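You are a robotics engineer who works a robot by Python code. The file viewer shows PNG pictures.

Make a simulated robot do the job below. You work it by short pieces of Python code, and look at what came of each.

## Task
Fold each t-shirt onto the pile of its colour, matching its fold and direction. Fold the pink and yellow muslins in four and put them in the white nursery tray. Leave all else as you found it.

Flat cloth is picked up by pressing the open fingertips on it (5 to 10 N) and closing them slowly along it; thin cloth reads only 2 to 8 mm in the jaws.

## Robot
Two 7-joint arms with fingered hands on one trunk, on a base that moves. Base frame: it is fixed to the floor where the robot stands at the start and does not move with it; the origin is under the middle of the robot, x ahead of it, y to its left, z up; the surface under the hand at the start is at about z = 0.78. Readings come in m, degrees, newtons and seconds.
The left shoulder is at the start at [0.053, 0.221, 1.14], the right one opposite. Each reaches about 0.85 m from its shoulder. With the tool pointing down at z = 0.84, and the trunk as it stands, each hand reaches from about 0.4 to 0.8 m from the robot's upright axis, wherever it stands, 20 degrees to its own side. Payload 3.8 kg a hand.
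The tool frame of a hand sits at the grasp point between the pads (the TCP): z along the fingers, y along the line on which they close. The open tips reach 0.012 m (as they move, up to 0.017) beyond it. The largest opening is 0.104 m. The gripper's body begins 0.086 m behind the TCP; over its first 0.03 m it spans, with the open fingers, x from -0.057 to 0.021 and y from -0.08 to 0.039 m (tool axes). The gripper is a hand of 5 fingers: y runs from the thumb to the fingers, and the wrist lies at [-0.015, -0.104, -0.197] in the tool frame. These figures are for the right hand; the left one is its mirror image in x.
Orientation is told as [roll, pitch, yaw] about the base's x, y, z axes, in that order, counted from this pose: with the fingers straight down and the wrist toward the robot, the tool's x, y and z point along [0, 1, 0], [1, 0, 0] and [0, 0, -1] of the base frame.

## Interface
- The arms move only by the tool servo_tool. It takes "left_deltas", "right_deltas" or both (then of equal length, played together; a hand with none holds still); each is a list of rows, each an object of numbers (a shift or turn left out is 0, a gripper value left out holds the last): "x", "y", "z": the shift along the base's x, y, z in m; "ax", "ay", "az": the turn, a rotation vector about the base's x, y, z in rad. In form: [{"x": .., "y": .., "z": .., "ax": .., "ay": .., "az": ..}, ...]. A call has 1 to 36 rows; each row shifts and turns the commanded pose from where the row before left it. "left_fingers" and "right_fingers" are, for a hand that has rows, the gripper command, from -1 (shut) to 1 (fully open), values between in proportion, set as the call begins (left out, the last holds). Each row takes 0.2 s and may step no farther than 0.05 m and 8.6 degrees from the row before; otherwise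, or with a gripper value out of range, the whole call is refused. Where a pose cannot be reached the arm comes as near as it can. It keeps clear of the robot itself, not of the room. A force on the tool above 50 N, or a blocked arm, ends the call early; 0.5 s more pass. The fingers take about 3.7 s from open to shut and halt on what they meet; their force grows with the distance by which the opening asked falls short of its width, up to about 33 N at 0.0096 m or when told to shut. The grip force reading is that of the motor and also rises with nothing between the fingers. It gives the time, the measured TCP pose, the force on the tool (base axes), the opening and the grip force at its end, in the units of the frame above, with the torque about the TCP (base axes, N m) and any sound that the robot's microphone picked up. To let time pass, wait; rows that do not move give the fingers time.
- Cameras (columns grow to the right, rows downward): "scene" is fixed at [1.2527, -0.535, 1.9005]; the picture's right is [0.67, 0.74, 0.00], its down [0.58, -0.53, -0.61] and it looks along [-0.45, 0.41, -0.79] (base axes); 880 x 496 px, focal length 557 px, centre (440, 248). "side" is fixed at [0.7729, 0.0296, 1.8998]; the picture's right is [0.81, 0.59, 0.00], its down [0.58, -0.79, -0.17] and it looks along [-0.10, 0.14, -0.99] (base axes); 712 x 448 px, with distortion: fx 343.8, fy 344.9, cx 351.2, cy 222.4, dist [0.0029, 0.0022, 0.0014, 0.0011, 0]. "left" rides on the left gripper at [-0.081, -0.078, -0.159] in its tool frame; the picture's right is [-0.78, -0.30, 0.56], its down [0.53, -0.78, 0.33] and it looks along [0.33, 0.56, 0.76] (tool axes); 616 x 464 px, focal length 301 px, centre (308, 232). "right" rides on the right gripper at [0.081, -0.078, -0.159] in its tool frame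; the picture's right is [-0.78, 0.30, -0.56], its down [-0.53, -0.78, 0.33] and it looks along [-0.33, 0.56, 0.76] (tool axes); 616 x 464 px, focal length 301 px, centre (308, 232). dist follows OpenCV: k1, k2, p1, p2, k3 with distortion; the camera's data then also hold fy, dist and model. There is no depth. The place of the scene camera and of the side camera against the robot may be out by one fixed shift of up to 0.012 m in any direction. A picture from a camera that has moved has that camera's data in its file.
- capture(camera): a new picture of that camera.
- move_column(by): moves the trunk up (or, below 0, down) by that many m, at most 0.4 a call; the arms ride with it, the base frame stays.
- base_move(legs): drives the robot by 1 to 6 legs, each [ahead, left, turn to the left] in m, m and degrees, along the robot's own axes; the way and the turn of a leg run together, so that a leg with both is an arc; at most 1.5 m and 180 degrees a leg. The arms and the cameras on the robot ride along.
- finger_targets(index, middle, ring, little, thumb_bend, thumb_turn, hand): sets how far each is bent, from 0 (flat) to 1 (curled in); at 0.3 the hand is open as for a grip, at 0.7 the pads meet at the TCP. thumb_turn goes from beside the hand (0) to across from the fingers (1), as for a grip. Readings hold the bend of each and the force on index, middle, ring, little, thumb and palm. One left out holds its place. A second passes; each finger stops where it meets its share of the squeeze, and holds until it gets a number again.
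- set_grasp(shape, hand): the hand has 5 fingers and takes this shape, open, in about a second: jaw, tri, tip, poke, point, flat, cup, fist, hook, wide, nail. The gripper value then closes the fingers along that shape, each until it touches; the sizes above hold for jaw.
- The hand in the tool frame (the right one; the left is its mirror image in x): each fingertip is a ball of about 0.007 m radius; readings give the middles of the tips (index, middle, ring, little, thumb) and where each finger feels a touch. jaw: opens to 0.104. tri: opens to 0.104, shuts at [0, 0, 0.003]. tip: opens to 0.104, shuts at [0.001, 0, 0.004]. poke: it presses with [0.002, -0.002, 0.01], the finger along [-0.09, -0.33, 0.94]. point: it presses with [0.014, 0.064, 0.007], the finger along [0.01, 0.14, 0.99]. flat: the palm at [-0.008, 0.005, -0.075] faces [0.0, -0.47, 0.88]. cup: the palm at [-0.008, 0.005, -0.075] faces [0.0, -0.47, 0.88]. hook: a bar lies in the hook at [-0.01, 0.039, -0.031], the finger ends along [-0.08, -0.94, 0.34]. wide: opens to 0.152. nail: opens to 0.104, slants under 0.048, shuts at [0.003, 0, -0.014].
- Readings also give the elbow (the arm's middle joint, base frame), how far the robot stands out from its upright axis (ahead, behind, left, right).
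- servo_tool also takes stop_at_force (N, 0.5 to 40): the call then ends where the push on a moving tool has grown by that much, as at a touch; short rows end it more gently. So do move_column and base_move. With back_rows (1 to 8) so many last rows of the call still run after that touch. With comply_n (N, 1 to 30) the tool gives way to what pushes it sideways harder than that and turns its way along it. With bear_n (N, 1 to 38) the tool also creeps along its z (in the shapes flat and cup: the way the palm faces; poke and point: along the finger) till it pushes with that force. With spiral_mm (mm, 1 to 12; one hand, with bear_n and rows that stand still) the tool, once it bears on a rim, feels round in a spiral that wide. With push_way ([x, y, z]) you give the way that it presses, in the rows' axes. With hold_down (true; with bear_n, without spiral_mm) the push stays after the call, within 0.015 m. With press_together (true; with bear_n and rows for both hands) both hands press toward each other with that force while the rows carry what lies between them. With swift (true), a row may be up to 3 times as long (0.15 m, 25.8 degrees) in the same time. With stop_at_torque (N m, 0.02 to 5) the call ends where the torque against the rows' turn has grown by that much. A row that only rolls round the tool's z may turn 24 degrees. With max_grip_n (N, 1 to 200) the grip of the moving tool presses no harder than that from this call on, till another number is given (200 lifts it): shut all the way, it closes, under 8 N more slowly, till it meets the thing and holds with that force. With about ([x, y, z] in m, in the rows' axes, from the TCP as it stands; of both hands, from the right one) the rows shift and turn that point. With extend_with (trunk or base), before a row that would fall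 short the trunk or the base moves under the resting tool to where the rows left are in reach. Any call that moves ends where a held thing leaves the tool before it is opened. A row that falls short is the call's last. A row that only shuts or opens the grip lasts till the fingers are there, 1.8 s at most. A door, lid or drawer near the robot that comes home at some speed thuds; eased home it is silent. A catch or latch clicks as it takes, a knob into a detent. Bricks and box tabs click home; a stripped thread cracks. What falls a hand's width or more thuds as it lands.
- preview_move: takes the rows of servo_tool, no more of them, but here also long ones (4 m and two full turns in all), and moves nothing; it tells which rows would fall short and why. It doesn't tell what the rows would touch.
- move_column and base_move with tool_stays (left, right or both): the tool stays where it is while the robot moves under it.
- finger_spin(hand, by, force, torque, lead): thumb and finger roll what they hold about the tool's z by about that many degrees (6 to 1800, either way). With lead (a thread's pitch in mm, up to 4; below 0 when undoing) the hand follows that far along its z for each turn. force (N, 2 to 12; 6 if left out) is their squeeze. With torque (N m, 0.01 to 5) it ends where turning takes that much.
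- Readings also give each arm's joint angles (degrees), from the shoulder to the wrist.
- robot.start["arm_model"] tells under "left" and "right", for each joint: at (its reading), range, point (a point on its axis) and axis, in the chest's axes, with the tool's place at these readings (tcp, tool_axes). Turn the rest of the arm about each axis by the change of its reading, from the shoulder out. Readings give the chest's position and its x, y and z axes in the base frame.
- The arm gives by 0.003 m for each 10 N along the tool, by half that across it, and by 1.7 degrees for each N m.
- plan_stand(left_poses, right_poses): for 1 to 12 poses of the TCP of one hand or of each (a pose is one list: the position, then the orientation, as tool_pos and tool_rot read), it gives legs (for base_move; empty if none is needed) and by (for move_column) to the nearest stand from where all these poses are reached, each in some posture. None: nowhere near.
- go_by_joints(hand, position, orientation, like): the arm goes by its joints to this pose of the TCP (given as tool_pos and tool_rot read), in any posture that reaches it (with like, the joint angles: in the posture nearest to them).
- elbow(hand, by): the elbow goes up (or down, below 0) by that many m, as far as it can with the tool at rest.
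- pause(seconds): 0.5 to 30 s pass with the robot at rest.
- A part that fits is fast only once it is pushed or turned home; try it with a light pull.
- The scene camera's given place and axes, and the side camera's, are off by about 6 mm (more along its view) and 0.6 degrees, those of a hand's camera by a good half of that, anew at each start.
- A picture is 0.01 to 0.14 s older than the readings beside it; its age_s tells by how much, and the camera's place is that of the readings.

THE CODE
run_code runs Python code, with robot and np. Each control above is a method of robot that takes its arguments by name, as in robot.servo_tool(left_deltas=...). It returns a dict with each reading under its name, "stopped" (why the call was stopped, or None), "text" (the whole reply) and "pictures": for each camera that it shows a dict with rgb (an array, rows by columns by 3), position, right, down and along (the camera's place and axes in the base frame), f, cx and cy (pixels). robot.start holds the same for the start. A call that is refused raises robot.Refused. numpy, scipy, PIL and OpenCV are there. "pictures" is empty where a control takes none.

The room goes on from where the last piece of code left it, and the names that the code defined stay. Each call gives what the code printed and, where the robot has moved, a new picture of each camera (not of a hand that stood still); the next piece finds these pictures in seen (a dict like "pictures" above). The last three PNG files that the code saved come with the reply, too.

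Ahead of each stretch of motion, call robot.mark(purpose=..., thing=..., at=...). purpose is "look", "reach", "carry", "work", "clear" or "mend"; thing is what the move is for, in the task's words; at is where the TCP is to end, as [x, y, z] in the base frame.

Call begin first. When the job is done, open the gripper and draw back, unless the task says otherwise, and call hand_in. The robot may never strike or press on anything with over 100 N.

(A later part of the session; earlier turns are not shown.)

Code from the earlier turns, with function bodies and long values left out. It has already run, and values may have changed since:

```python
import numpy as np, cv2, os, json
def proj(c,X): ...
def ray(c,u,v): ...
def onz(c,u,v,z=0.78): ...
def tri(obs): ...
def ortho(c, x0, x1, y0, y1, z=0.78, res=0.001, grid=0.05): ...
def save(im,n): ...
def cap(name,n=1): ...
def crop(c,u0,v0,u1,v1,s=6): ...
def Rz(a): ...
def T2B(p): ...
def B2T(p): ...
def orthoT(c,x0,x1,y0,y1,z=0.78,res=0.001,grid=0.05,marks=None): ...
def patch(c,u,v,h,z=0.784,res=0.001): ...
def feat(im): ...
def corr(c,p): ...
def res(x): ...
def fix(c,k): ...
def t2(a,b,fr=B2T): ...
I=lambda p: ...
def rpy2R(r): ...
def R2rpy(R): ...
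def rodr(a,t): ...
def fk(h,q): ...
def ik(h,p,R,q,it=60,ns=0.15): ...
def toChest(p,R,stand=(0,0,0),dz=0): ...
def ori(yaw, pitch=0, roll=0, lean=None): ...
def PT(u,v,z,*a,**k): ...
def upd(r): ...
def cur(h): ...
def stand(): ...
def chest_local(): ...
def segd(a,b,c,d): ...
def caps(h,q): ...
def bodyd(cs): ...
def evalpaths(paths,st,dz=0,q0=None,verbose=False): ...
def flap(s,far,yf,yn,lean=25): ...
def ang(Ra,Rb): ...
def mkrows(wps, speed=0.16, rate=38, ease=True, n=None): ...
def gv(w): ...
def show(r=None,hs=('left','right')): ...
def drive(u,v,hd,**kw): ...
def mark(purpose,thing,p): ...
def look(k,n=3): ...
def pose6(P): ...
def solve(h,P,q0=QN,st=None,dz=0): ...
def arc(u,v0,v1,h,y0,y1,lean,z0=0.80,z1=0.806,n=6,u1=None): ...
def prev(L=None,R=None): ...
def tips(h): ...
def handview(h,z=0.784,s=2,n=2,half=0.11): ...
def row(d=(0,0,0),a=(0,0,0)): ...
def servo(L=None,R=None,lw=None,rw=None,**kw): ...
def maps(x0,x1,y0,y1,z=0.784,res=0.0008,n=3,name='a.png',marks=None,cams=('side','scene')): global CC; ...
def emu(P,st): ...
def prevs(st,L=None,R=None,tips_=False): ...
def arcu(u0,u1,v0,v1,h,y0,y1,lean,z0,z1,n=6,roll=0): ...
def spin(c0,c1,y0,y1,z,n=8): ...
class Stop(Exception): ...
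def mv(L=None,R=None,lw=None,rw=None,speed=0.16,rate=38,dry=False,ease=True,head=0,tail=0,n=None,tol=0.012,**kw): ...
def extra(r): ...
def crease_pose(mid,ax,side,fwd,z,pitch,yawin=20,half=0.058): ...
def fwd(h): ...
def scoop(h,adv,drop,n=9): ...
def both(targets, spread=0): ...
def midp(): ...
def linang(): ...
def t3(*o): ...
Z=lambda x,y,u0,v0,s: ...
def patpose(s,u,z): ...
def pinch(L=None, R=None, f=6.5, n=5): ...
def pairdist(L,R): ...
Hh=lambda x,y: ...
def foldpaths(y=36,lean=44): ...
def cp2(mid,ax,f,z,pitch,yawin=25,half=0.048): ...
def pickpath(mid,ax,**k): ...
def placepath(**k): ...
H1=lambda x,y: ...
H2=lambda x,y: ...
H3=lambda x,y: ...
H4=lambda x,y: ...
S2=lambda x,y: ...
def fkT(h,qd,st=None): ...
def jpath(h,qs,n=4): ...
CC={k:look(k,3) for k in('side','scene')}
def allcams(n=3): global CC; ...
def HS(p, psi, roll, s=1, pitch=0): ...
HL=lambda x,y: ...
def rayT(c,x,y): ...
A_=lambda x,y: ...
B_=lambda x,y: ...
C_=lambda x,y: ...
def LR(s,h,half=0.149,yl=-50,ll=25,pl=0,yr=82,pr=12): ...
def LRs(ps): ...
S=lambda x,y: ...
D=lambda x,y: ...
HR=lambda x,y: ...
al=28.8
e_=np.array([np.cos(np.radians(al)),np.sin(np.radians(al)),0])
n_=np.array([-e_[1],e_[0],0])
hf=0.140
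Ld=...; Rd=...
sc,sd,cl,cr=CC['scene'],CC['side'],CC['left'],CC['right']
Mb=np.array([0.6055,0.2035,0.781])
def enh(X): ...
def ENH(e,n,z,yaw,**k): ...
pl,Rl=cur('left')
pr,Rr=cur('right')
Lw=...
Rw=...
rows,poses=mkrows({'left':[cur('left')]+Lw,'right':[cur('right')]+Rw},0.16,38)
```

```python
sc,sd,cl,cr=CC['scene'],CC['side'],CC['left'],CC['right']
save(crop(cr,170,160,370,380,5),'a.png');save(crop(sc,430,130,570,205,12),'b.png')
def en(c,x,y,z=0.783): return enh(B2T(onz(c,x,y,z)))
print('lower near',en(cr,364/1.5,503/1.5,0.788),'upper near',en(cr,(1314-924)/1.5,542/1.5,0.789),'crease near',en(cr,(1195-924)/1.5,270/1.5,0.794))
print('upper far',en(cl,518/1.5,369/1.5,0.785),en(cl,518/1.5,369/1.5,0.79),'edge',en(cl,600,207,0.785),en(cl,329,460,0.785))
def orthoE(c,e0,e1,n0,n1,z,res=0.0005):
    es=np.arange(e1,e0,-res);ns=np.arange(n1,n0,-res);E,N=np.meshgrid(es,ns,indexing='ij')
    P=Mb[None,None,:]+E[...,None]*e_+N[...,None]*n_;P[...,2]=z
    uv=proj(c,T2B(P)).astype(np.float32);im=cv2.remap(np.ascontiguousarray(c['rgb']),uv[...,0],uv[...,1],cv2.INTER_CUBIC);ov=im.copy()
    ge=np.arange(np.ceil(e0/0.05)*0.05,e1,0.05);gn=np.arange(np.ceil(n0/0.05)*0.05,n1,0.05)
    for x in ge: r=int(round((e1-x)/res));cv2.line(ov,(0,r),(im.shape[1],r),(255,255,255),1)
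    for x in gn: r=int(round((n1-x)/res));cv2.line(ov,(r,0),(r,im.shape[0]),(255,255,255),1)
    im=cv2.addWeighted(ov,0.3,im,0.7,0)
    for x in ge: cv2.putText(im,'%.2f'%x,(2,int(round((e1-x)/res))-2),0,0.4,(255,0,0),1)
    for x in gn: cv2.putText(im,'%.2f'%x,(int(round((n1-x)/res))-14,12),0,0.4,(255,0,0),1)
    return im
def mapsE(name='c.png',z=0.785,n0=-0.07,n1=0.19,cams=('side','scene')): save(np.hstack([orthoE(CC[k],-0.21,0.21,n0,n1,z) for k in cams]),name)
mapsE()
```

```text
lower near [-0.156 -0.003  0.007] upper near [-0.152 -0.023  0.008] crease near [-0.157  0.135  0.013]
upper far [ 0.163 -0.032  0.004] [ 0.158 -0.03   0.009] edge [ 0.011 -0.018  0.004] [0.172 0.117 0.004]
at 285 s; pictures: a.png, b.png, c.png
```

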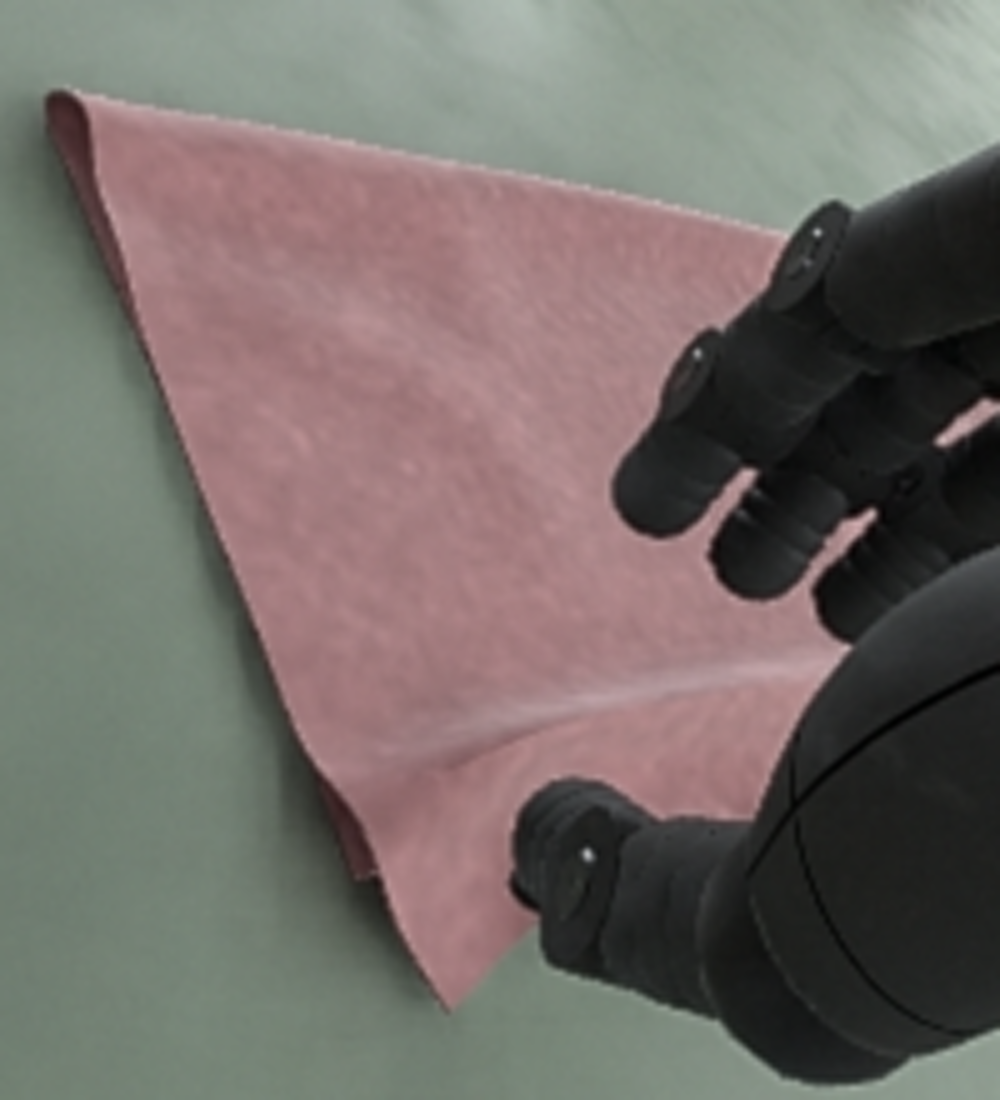

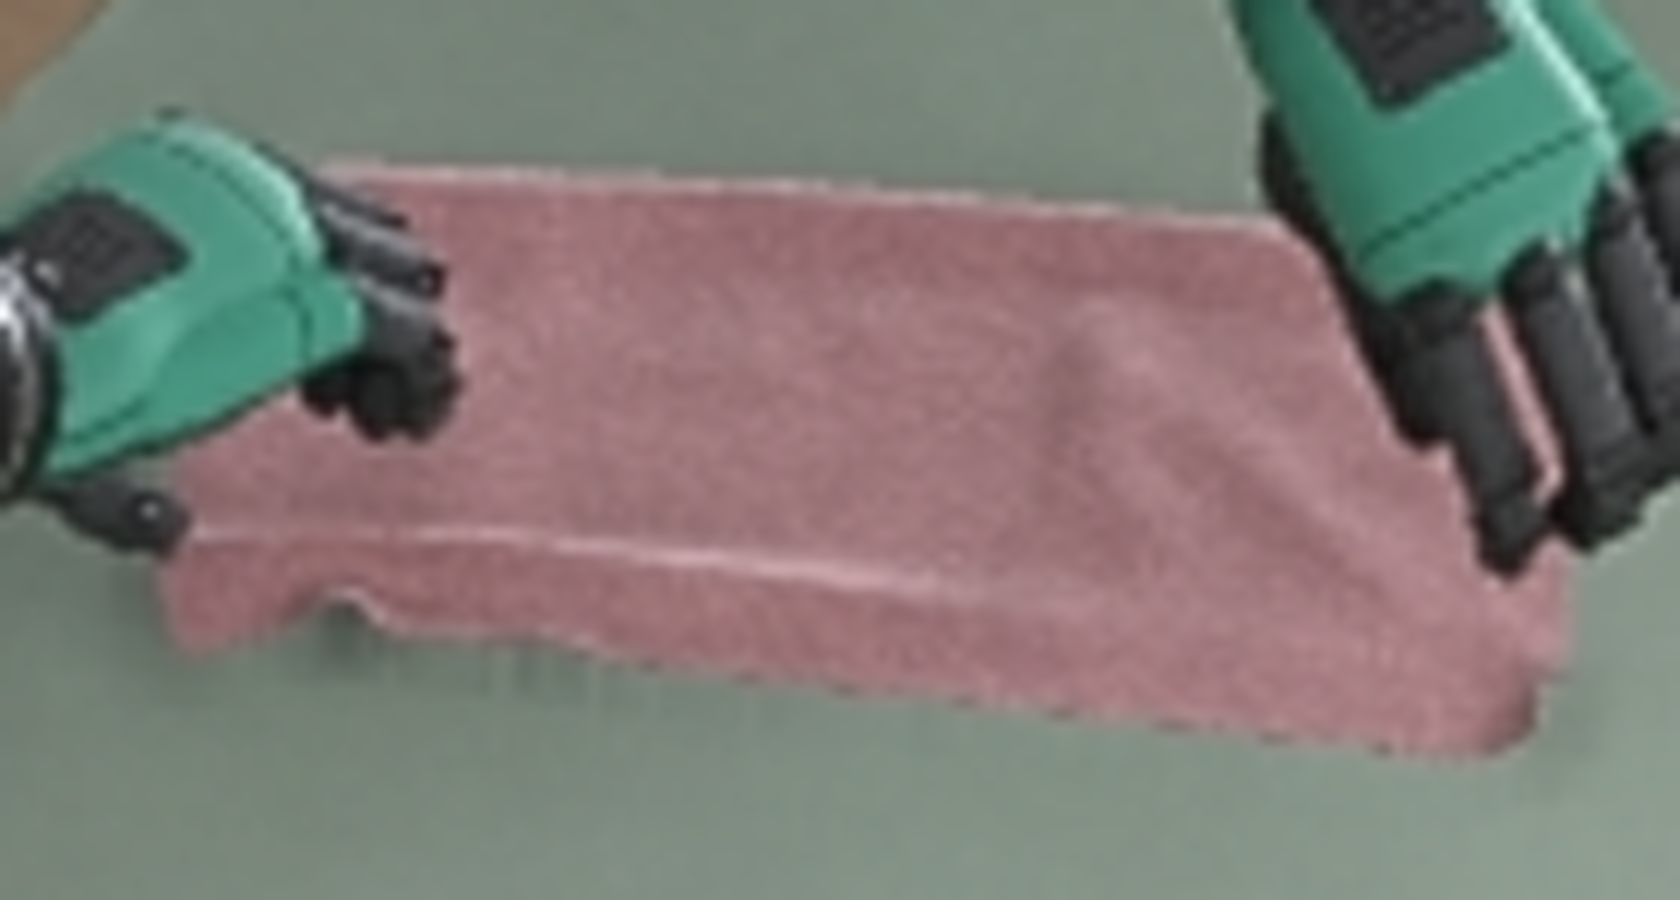

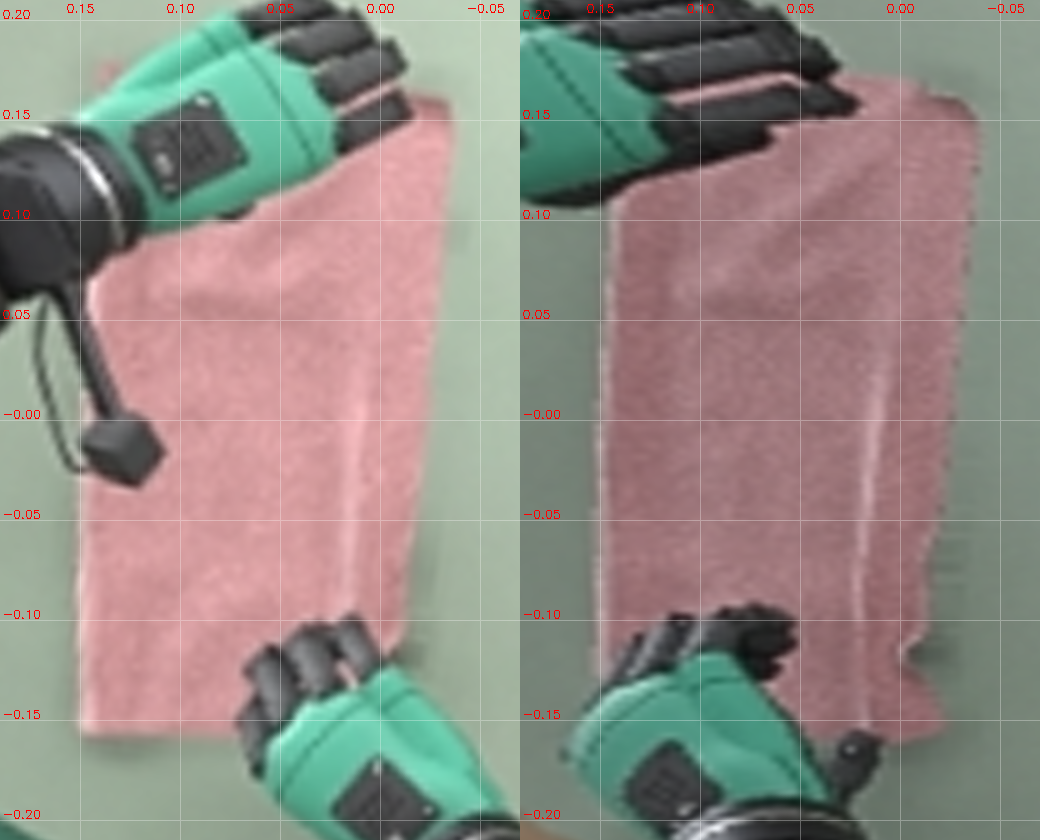

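```python
YL,YR=al-12,al-8
HLp=ENH(0.128,-0.023,0.812,YL);HRp=ENH(-0.129,-0.0125,0.817,YR)
prof=[(0.0,0.04),(0.035,0.088),(0.10,0.132),(0.168,0.15),(0.10,0.13),(0.05,0.09),(0.02,0.047),(0.011,0.018)]
Lp=[ENH(0.118,n,0.781+h,YL-25*h/0.15) for n,h in prof];Rp=[ENH(-0.11,n,0.786+h,YR+25*h/0.15) for n,h in prof]
Lw=[ENH(0.134,-0.008,0.84,-10,lean=(-1,-0.5,9)),HLp];Rw=[ENH(-0.134,-0.006,0.842,48,pitch=11),HRp]
print(evalpaths({'left':Lw+Lp,'right':Rw+Rp},stand(),verbose=True))
prev(Lw+[ENH(0.128,-0.023,0.79,YL)]+Lp,Rw+[ENH(-0.129,-0.0125,0.795,YR)]+Rp)
```

```text
left [0.727 0.261 0.84 ] [ 74.   5. -67.  55.  26. -59.  42.] 0.0
left [0.729 0.245 0.812] [ 82. -20. -64.  12.  24. -58.  59.] 0.0
left [0.709 0.26  0.821] [ 75.  -1. -65.  48.  25. -70.  59.] 0.0
left [0.692 0.291 0.869] [ 75.  11. -64.  67.  31. -75.  52.] 0.0
left [0.661 0.348 0.913] [ 74.  26. -61.  85.  40. -78.  45.] 0.0
left [0.628 0.408 0.931] [ 73.  40. -58.  98.  47. -78.  41.] 0.0
left [0.661 0.348 0.911] [ 76.  27. -64.  85.  42. -77.  46.] 0.0
left [0.685 0.304 0.871] [ 77.  16. -68.  71.  35. -74.  54.] 0.0
left [0.699 0.278 0.828] [ 76.   6. -71.  57.  30. -71.  62.] 0.0
left [0.704 0.27  0.799] [ 75.   1. -72.  48.  28. -69.  66.] 0.0
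right [0.491 0.134 0.842] [ 74.  71. -85. 121.  69. -31.   5.] 0.0
right [0.498 0.13  0.817] [ 70.  61. -81. 121.  43. -56.  49.] 0.0
right [0.509 0.151 0.826] [ 71.  58. -79. 118.  48. -55.  40.] 0.0
right [0.492 0.181 0.874] [ 75.  56. -77. 122.  57. -59.  33.] 0.0
right [0.461 0.238 0.918] [ 80.  49. -75. 126.  61. -66.  34.] 0.0
right [0.428 0.298 0.936] [ 83.  39. -76. 127.  59. -72.  41.] 0.0
right [0.461 0.238 0.916] [ 80.  49. -75. 126.  60. -66.  34.] 0.0
right [0.485 0.194 0.876] [ 75.  55. -76. 123.  55. -61.  35.] 0.0
right [0.499 0.168 0.833] [ 69.  56. -77. 120.  47. -58.  41.] 0.0
right [0.504 0.16  0.804] [ 65.  55. -77. 118.  41. -57.  46.] 0.0
{'mg': 3, 'er': np.float64(0.0), 'body': np.float64(0.112), 'arms': np.float64(0.06), 'elb': np.float64(1.03)}
left hand would fall short: row 3 (row 3: the arm is stretched; short by 0.017 m and 0.0 degrees; another posture of the arm reaches the last pose; with extend_with the robot looks for a place from which the rows are in reach)
left fingertips at the last pose, as now bent (base frame): [[0.632, 0.452, 0.795], [0.623, 0.467, 0.795], [0.615, 0.482, 0.798], [0.61, 0.495, 0.811], [0.586, 0.434, 0.796]]
right fingertips at the last pose, as now bent (base frame): [[0.459, 0.306, 0.8], [0.47, 0.293, 0.8], [0.481, 0.28, 0.803], [0.492, 0.27, 0.816], [0.424, 0.272, 0.801]]
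at 285 s; pictures: scene, side
```

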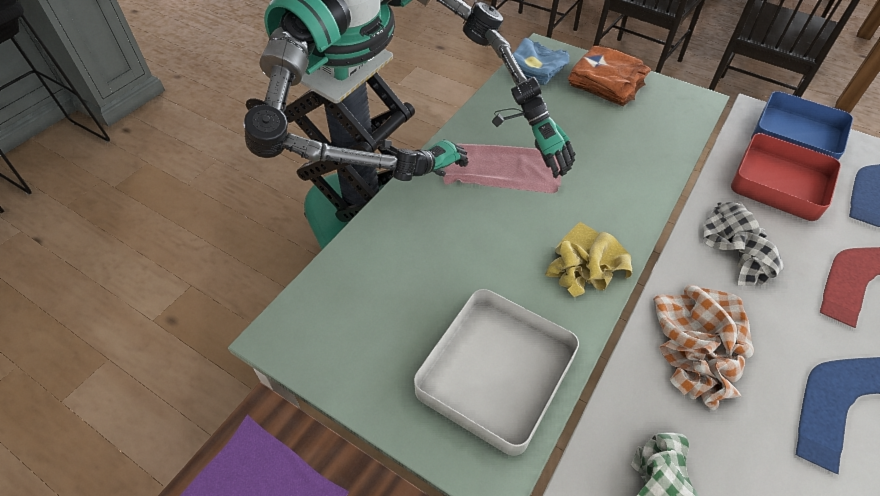

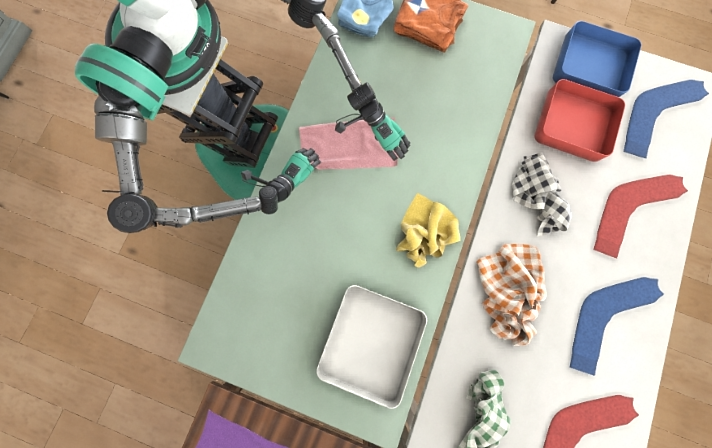

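```python
YL=al-18
HLp=ENH(0.127,-0.0225,0.810,YL);HRp=ENH(-0.129,-0.0125,0.815,YR)
mark('mend','pink muslin overhanging corners',HLp)
drive(0.06,0.25,0,tool_stays='both')
Lw=[ENH(0.134,-0.008,0.835,-12,lean=(-1,-0.5,9)),HLp];Rw=[ENH(-0.134,-0.006,0.838,48,pitch=11),HRp]
mv(L=Lw,R=Rw,lw=0.030,rw=0.030)
print([enh(t).tolist() for t in tips('left')]);print([enh(t).tolist() for t in tips('right')])
c,a=handview('left',z=0.783);c2,b=handview('right',z=0.788);save(a[330:830,400:1000].repeat(2,0).repeat(2,1),'a.png');save(b[330:830,300:900].repeat(2,0).repeat(2,1),'b.png')
allcams(3);mapsE()
```

```text
stand [0.061 0.258 0.05 ]
t 287.3 stopped: None
  left [0.7242 0.2801 0.8337] [ 16.1  -7.1 -36.8] w 0.0344 F [0.1, 0.3, -0.6] ff [0.0, 0.1, 0.0, 0.0, 0.1, 0.0] q [70, 22, -70, 77, 35, -53, 17]
  right [0.4819 0.1374 0.8381] [ -0.  -24.9  78.3] w 0.0336 F [0.0, -0.2, 0.0] ff [0.0, 0.1, 0.1, 0.0, 0.0, 0.1] q [62, 72, -78, 114, 134, -34, -77]
t 289.8 stopped: None
  left [0.7273 0.2448 0.8104] [-0.1  0.  11.1] w 0.0283 F [0.3, 0.0, 0.3] ff [0.0, 0.0, 0.1, 0.1, 0.1, 0.1] q [69, 2, -62, 56, 19, -73, 60]
  right [0.4987 0.1306 0.8155] [-0.   0.2 20.8] w 0.0302 F [0.1, -0.2, 0.4] ff [0.1, 0.1, 0.0, 0.1, 0.0, 0.0] q [71, 62, -86, 129, 36, -60, 58]
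[[0.146, -0.035, 0.026], [0.151, -0.019, 0.025], [0.156, -0.002, 0.028], [0.163, 0.01, 0.042], [0.104, -0.016, 0.027]]
[[-0.106, -0.01, 0.03], [-0.109, -0.026, 0.03], [-0.11, -0.043, 0.035], [-0.11, -0.058, 0.046], [-0.152, -0.01, 0.032]]
at 290 s; pictures: scene, right, left, side, a.png, b.png, c.png
```

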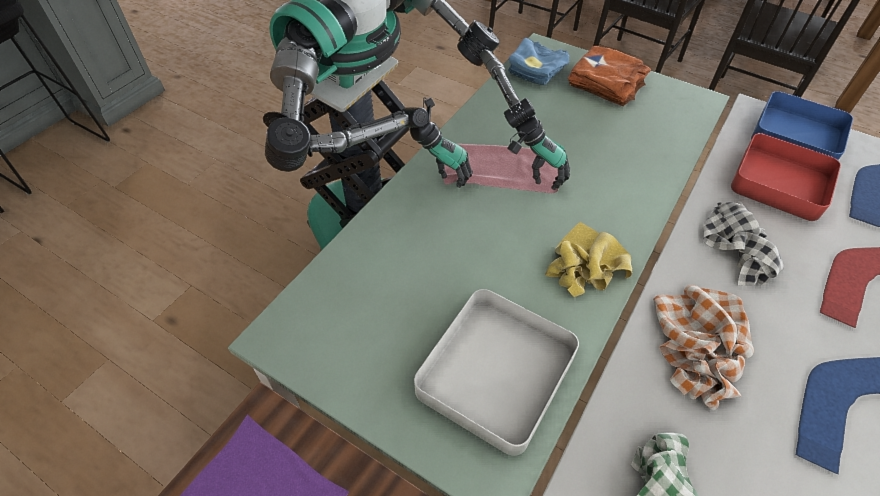

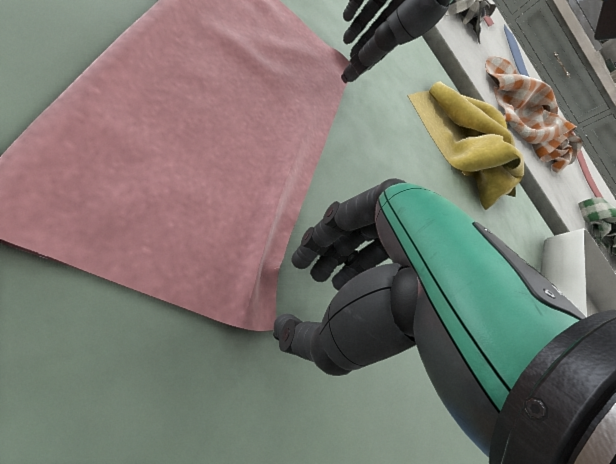

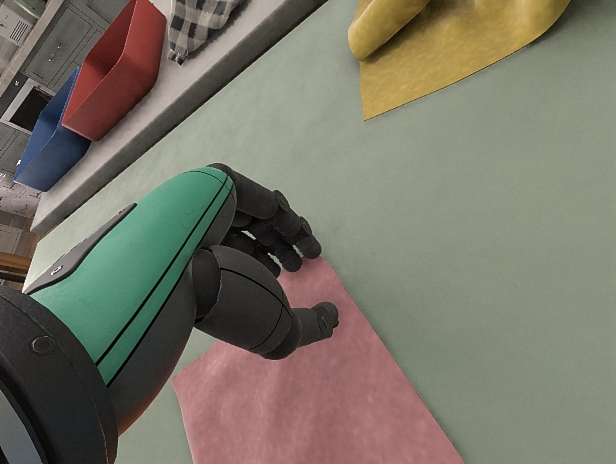

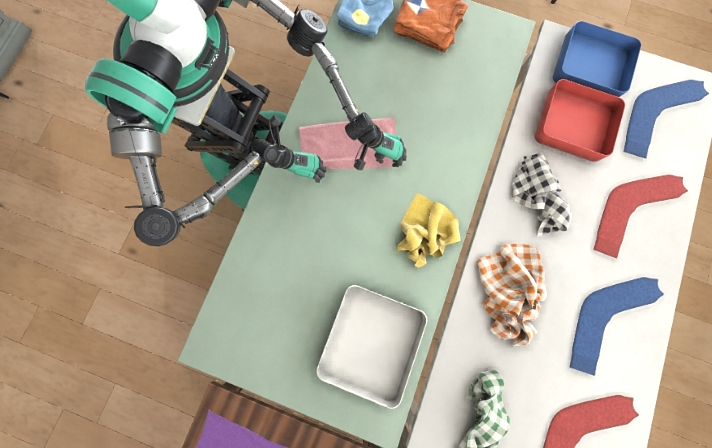

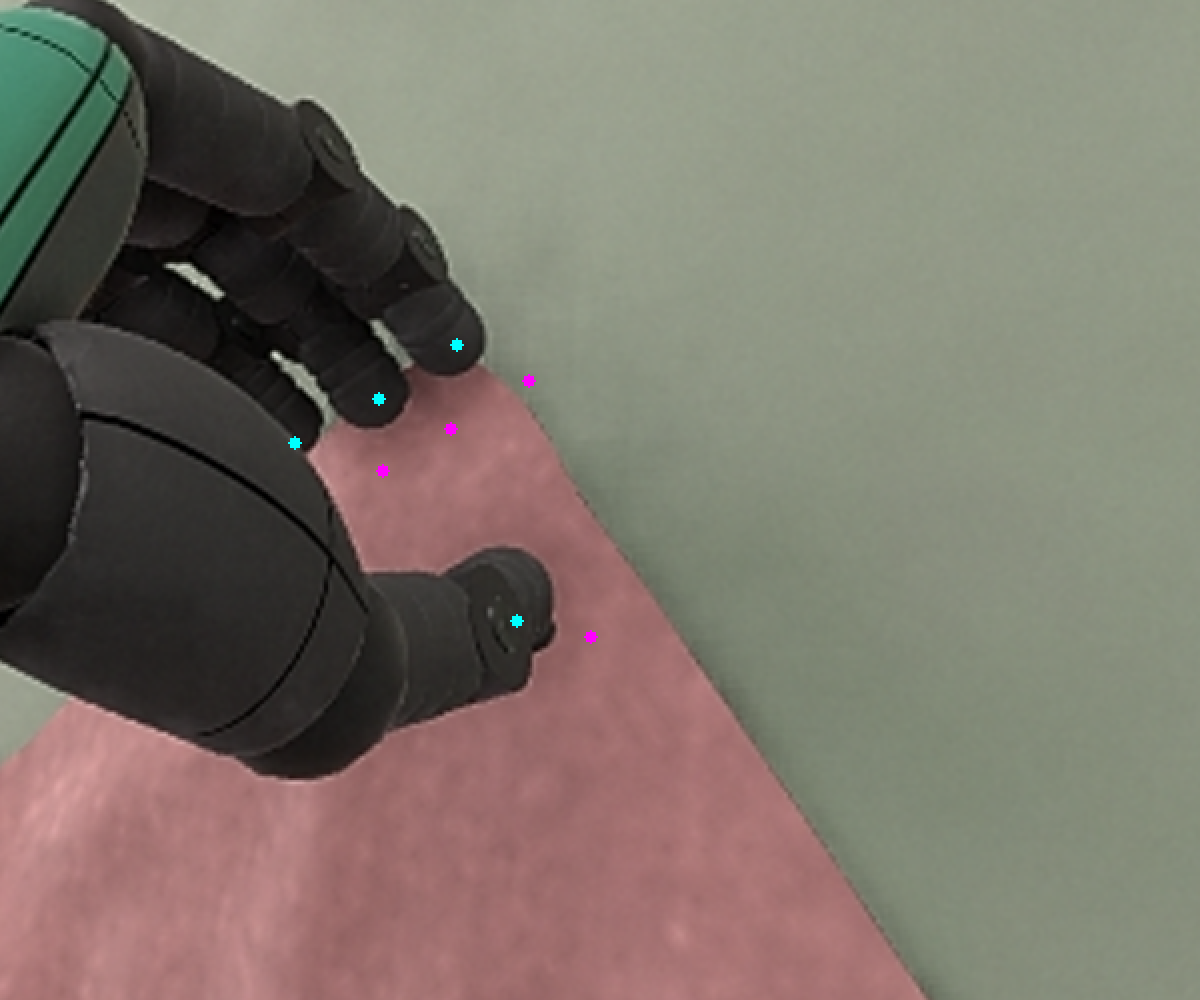

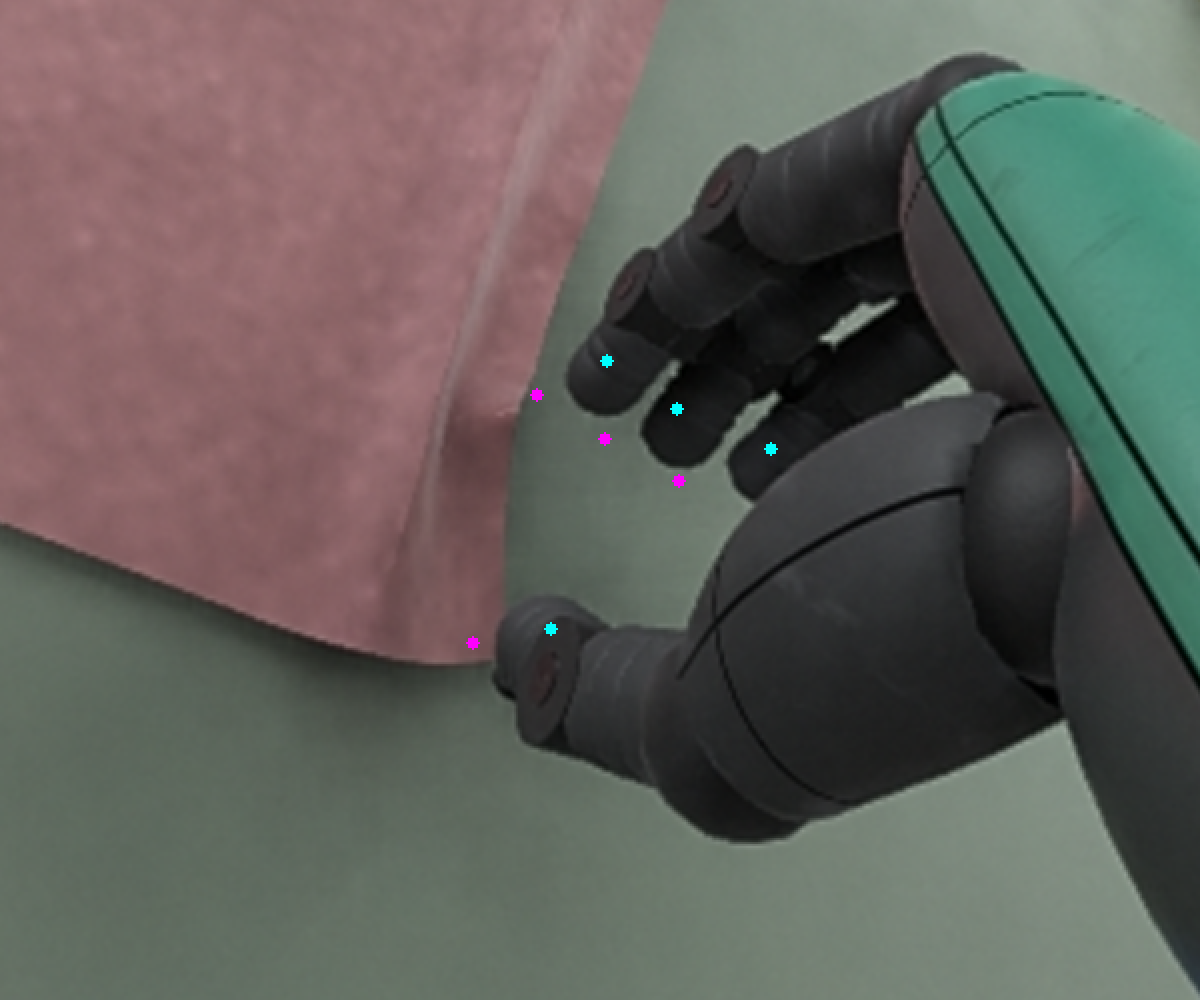

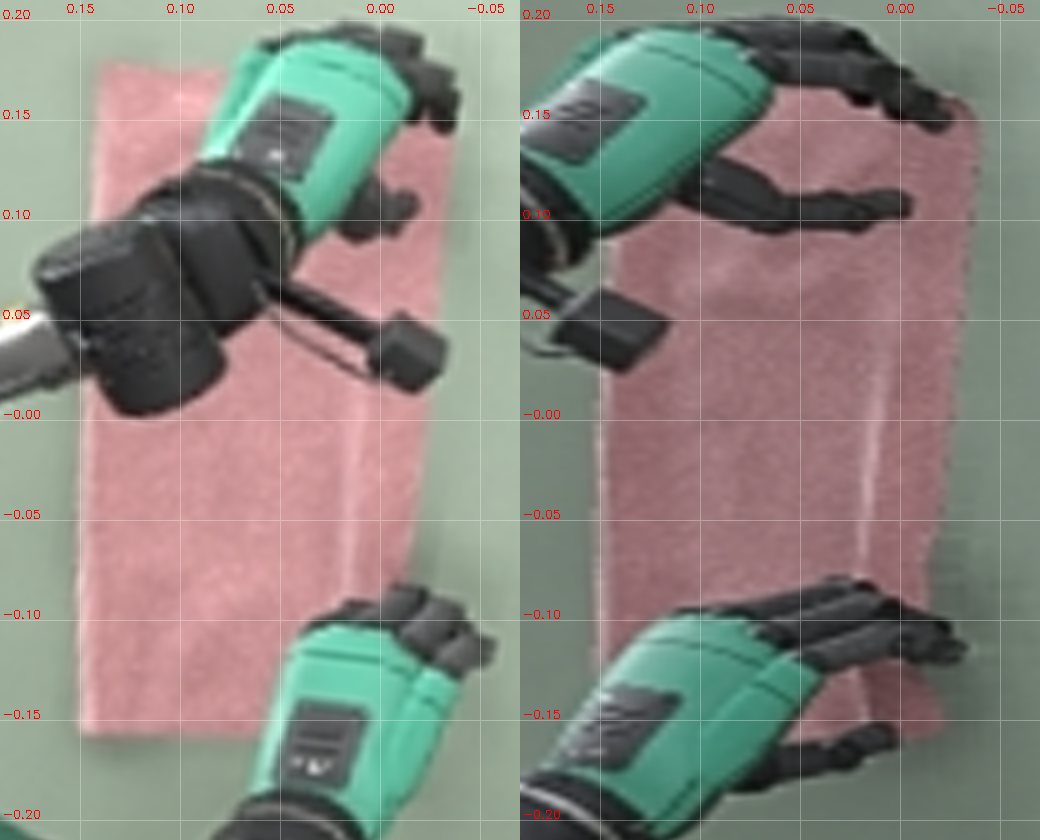

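```python
def rc(x,y,z=0.789): return enh(B2T(onz(c2,(300+x/2)/2-.25,(330+y/2-10)/2-.25,z)))
print('side edge',rc(440,663),rc(490,660),rc(200,590));print('free edge',rc(505,590),rc(510,470),rc(552,310),rc(600,190));print('free edge raised',rc(520,410,0.797),'ridge',rc(435,480,0.797))
def lc(x,y,z=0.784): return enh(B2T(onz(c,(400+x/2)/2-.25,(330+y/2)/2-.25,z)))
print('left: edge',lc(490,368),lc(580,495),lc(740,720),'end',lc(405,378))
```

```text
side edge [-0.154 -0.004  0.008] [-0.151 -0.012  0.008] [-0.155  0.036  0.008]
free edge [-0.139 -0.012  0.008] [-0.119 -0.007  0.008] [-0.085 -0.007  0.008] [-0.055 -0.011  0.008]
free edge raised [-0.111 -0.002  0.016] ridge [-0.128  0.009  0.016]
left: edge [ 0.153 -0.032  0.003] [ 0.122 -0.03   0.003] [ 0.078 -0.026  0.003] end [ 0.166 -0.018  0.003]
at 290 s; pictures: none, as the robot has not moved
```

```python
YR=al+13
mv(R=[ENH(-0.123,-0.003,0.812,YR)],L=[ENH(0.129,-0.0215,0.806,YL)])
pinch(L=((0,0,-0.011),-1),R=((0,0,-0.011),+1),f=6.5)
PL0,PR0=enh(cur('left')[0]),enh(cur('right')[0]);print(PL0,PR0)
mv(L=[ENH(PL0[0],PL0[1]+0.002,0.808,YL),ENH(PL0[0]+0.003,PL0[1]+0.012,0.825,YL-5)],R=[ENH(PR0[0],PR0[1]+0.002,0.813,YR),ENH(PR0[0]+0.003,PR0[1]+0.012,0.83,YR+4)],speed=0.07)
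allcams(2)
save(np.hstack([cv2.resize(CC[k]['rgb'],None,fx=1.5,fy=1.5,interpolation=cv2.INTER_CUBIC) for k in('left','right')]),'b.png')
save(crop(CC['scene'],430,130,580,205,12),'a.png')
```

```text
t 291.0 stopped: None
  left [0.7296 0.2466 0.8055] [ 0.   0.  10.5] w 0.0283 F [0.2, -0.4, 0.0] ff [0.0, 0.0, 0.1, 0.1, 0.0, 0.0] q [69, 2, -62, 56, 19, -72, 60]
  right [0.4996 0.1406 0.8115] [-0.1 -0.1 41.8] w 0.0302 F [0.2, 0.1, 0.2] ff [0.1, 0.0, 0.0, 0.0, 0.0, 0.0] q [74, 63, -88, 124, 52, -46, 30]
t 292.2 stopped: None
  left [0.7289 0.2459 0.7909] [-0.1 -0.1 10.5] w 0.0297 F [-0.4, -0.5, 7.6] ff [0.1, 0.0, 0.2, 0.1, 0.4, 0.0] q [68, 1, -62, 53, 18, -70, 60]
  right [0.5002 0.1422 0.7979] [-0.2 -0.8 41.7] w 0.03 F [1.0, 0.0, 9.1] ff [0.0, 0.1, 0.1, 0.0, 0.0, 0.0] q [72, 62, -88, 123, 49, -45, 30]
t 294.1 stopped: None
  left [0.714  0.2434 0.7904] [-0.1 -0.2 10.4] w 0.0 F [-1.2, 0.3, 6.4] ff [2.2, 0.0, 0.0, 0.0, 0.7, 0.0] q [66, 3, -62, 59, 17, -73, 62]
  right [0.5107 0.1522 0.7984] [-0.2 -0.4 41.6] w 0.0 F [0.1, 0.0, 5.8] ff [0.0, 0.0, 0.0, 0.0, 0.0, 0.1] q [72, 59, -88, 120, 50, -46, 30]
[ 0.114 -0.017  0.009] [-0.108  0.001  0.017]
t 295.6 stopped: None
  left [0.711  0.2567 0.8214] [0.2 0.  6.3] w 0.0 F [0.3, -0.1, 0.0] ff [0.0, 0.0, 0.0, 0.1, 0.0, 0.0] q [66, 8, -60, 67, 20, -76, 56]
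  right [0.507  0.1637 0.8268] [ 0.3  0.  45.9] w 0.0 F [0.0, 0.0, 0.0] ff [0.0, 0.1, 0.0, 0.1, 0.0, 0.0] q [76, 59, -86, 122, 57, -48, 25]
at 296 s; pictures: scene, right, left, side, b.png, a.png
```

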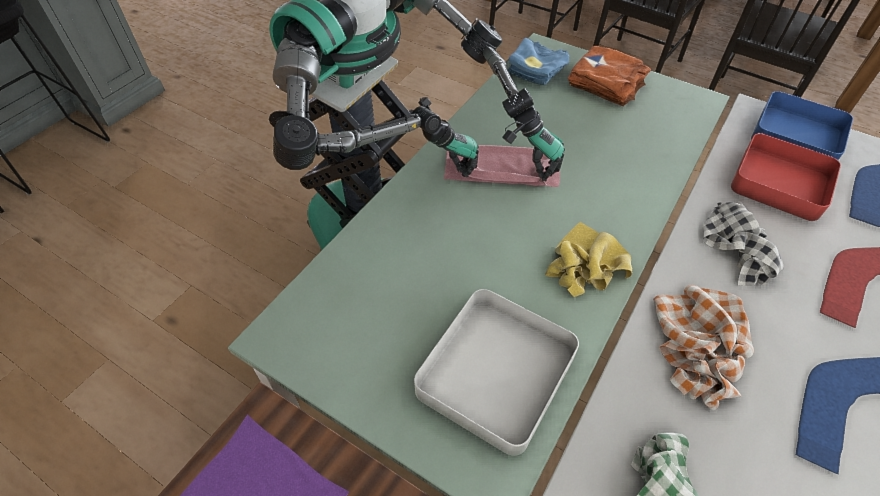

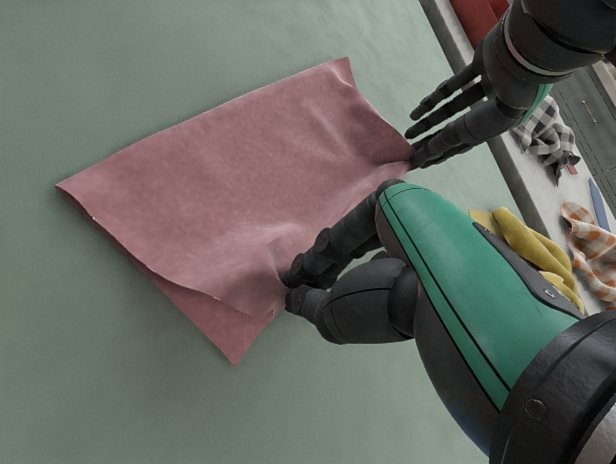

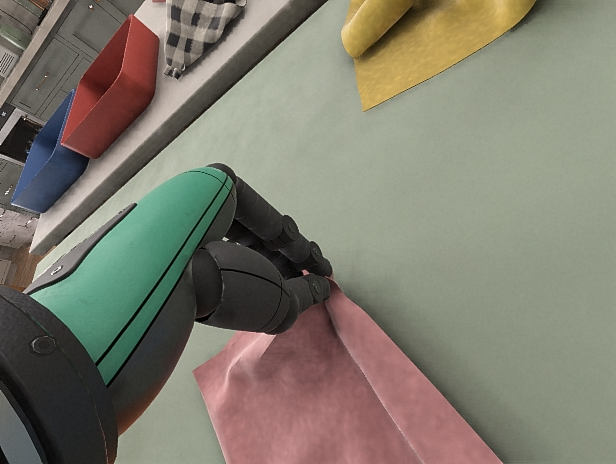

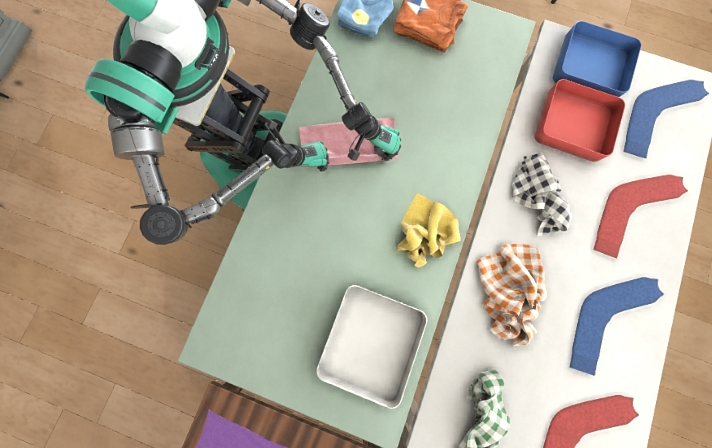

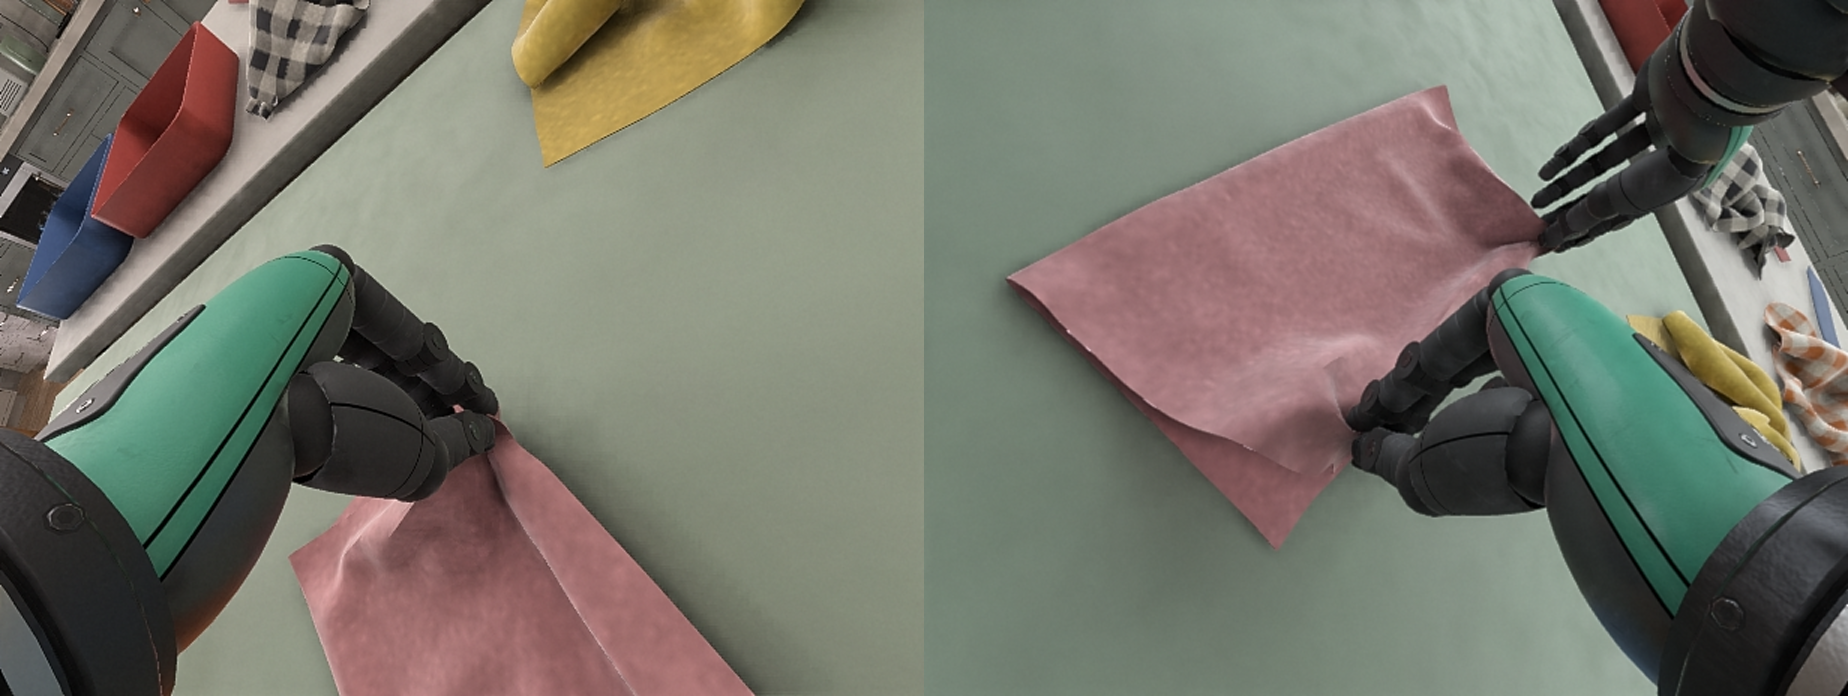

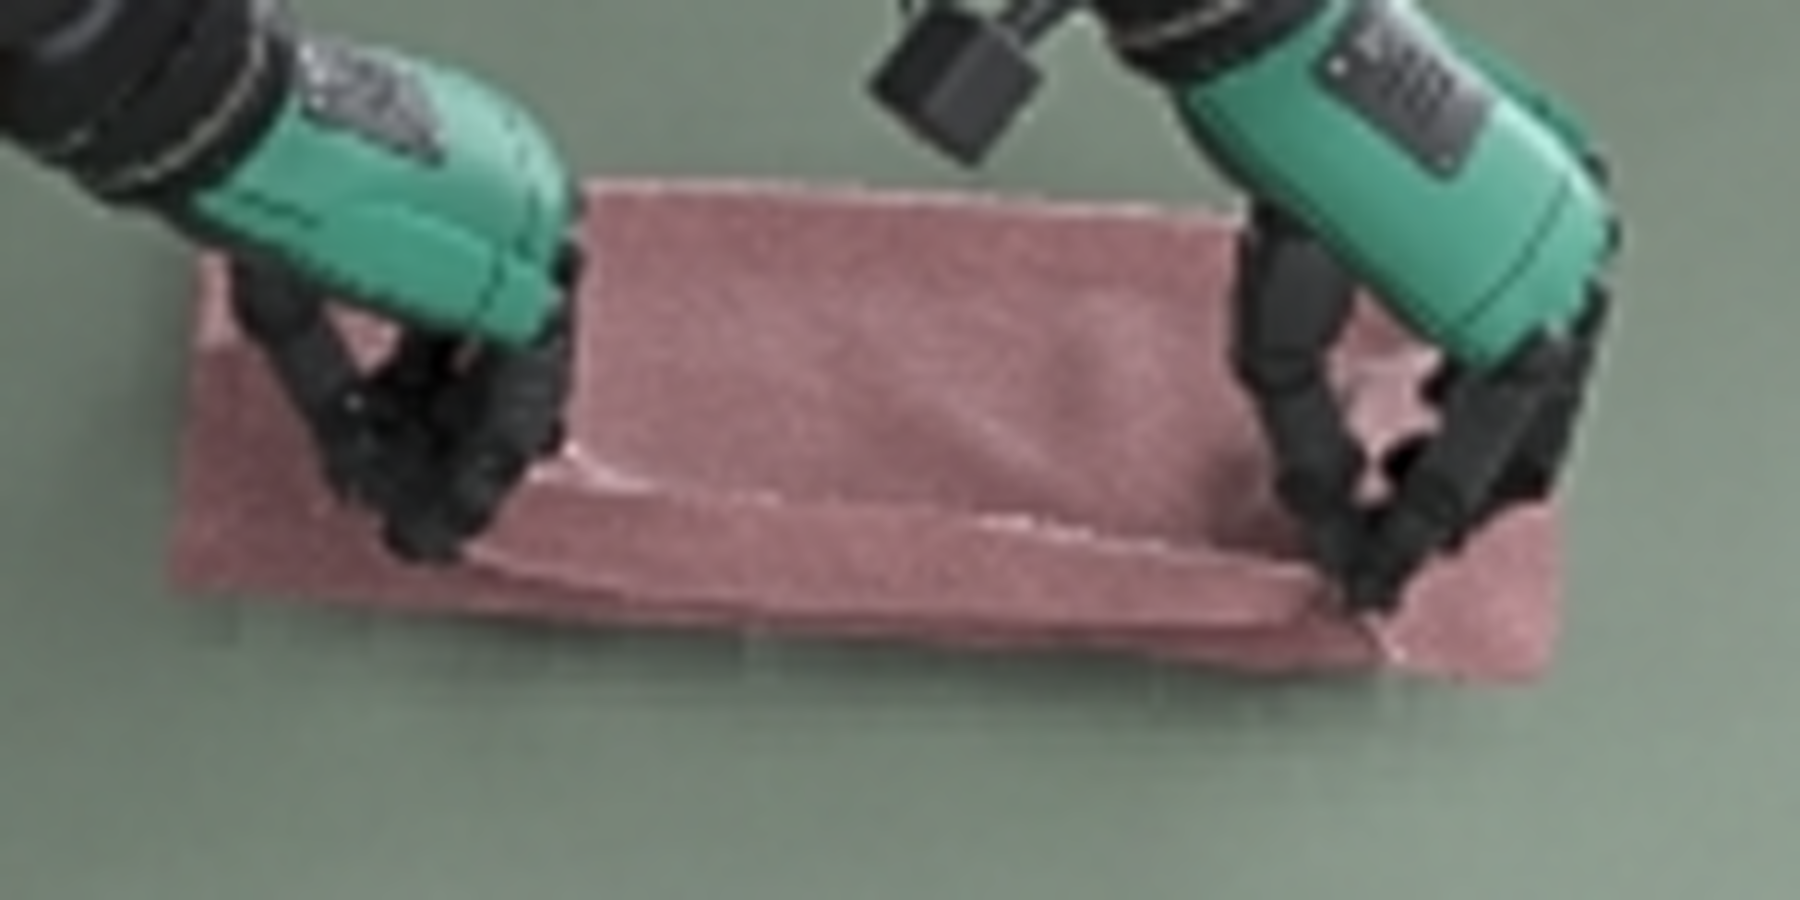

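```python
sc=CC['scene'];print(en(sc,*Z(170,590,430,130,12)),en(sc,*Z(1545,682,430,130,12)))
prof=[(0.04,0.088),(0.105,0.132),(0.172,0.15),(0.11,0.119),(0.068,0.081),(0.036,0.044),(0.011,0.015)]
es=[0.119,0.121,0.122,0.122,0.122,0.122,0.122]
Lp=[ENH(e,n-0.003,0.781+h,YL-18*h/0.15) for (n,h),e in zip(prof,es)]
Rp=[ENH(-0.109,n+0.002,0.787+h,YR+14*h/0.15) for (n,h) in prof]
mark('mend','pink muslin',Lp[-1])
mv(L=Lp[:3],R=Rp[:3],speed=0.13)
mv(L=Lp[3:],R=Rp[3:],speed=0.10)
allcams(3);mapsE()
save(np.hstack([cv2.resize(CC[k]['rgb'],None,fx=1.5,fy=1.5,interpolation=cv2.INTER_CUBIC) for k in('left','right')]),'b.png')
save(crop(CC['scene'],430,130,580,205,12),'a.png')
```

```text
[-0.158  0.     0.002] [ 0.165 -0.012  0.002]
t 298.2 stopped: None
  left [0.6306 0.4095 0.9307] [ 0.1  0.4 -7.4] w 0.0 F [0.0, -0.7, 0.1] ff [0.1, 0.0, 0.0, 0.1, 0.0, 0.1] q [61, 42, -45, 107, 43, -84, 38]
  right [0.4268 0.303  0.9371] [-0.1  0.2 55.6] w 0.0 F [0.4, 0.4, -0.1] ff [0.1, 0.0, 0.0, 0.0, 0.0, 0.0] q [87, 36, -81, 130, 62, -68, 40]
t 301.1 stopped: None
  left [0.7084 0.269  0.796 ] [0.  0.  8.9] w 0.0 F [-0.2, -0.1, 0.4] ff [0.0, 0.0, 0.1, 0.0, 0.1, 0.1] q [64, 9, -60, 67, 18, -74, 59]
  right [0.5033 0.1625 0.8019] [ 0.1  0.1 43.3] w 0.0 F [0.2, 0.5, 0.0] ff [0.1, 0.0, 0.0, 0.1, 0.0, 0.0] q [73, 58, -88, 122, 51, -47, 30]
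at 301 s; pictures: scene, right, left, side, c.png, b.png, a.png
```

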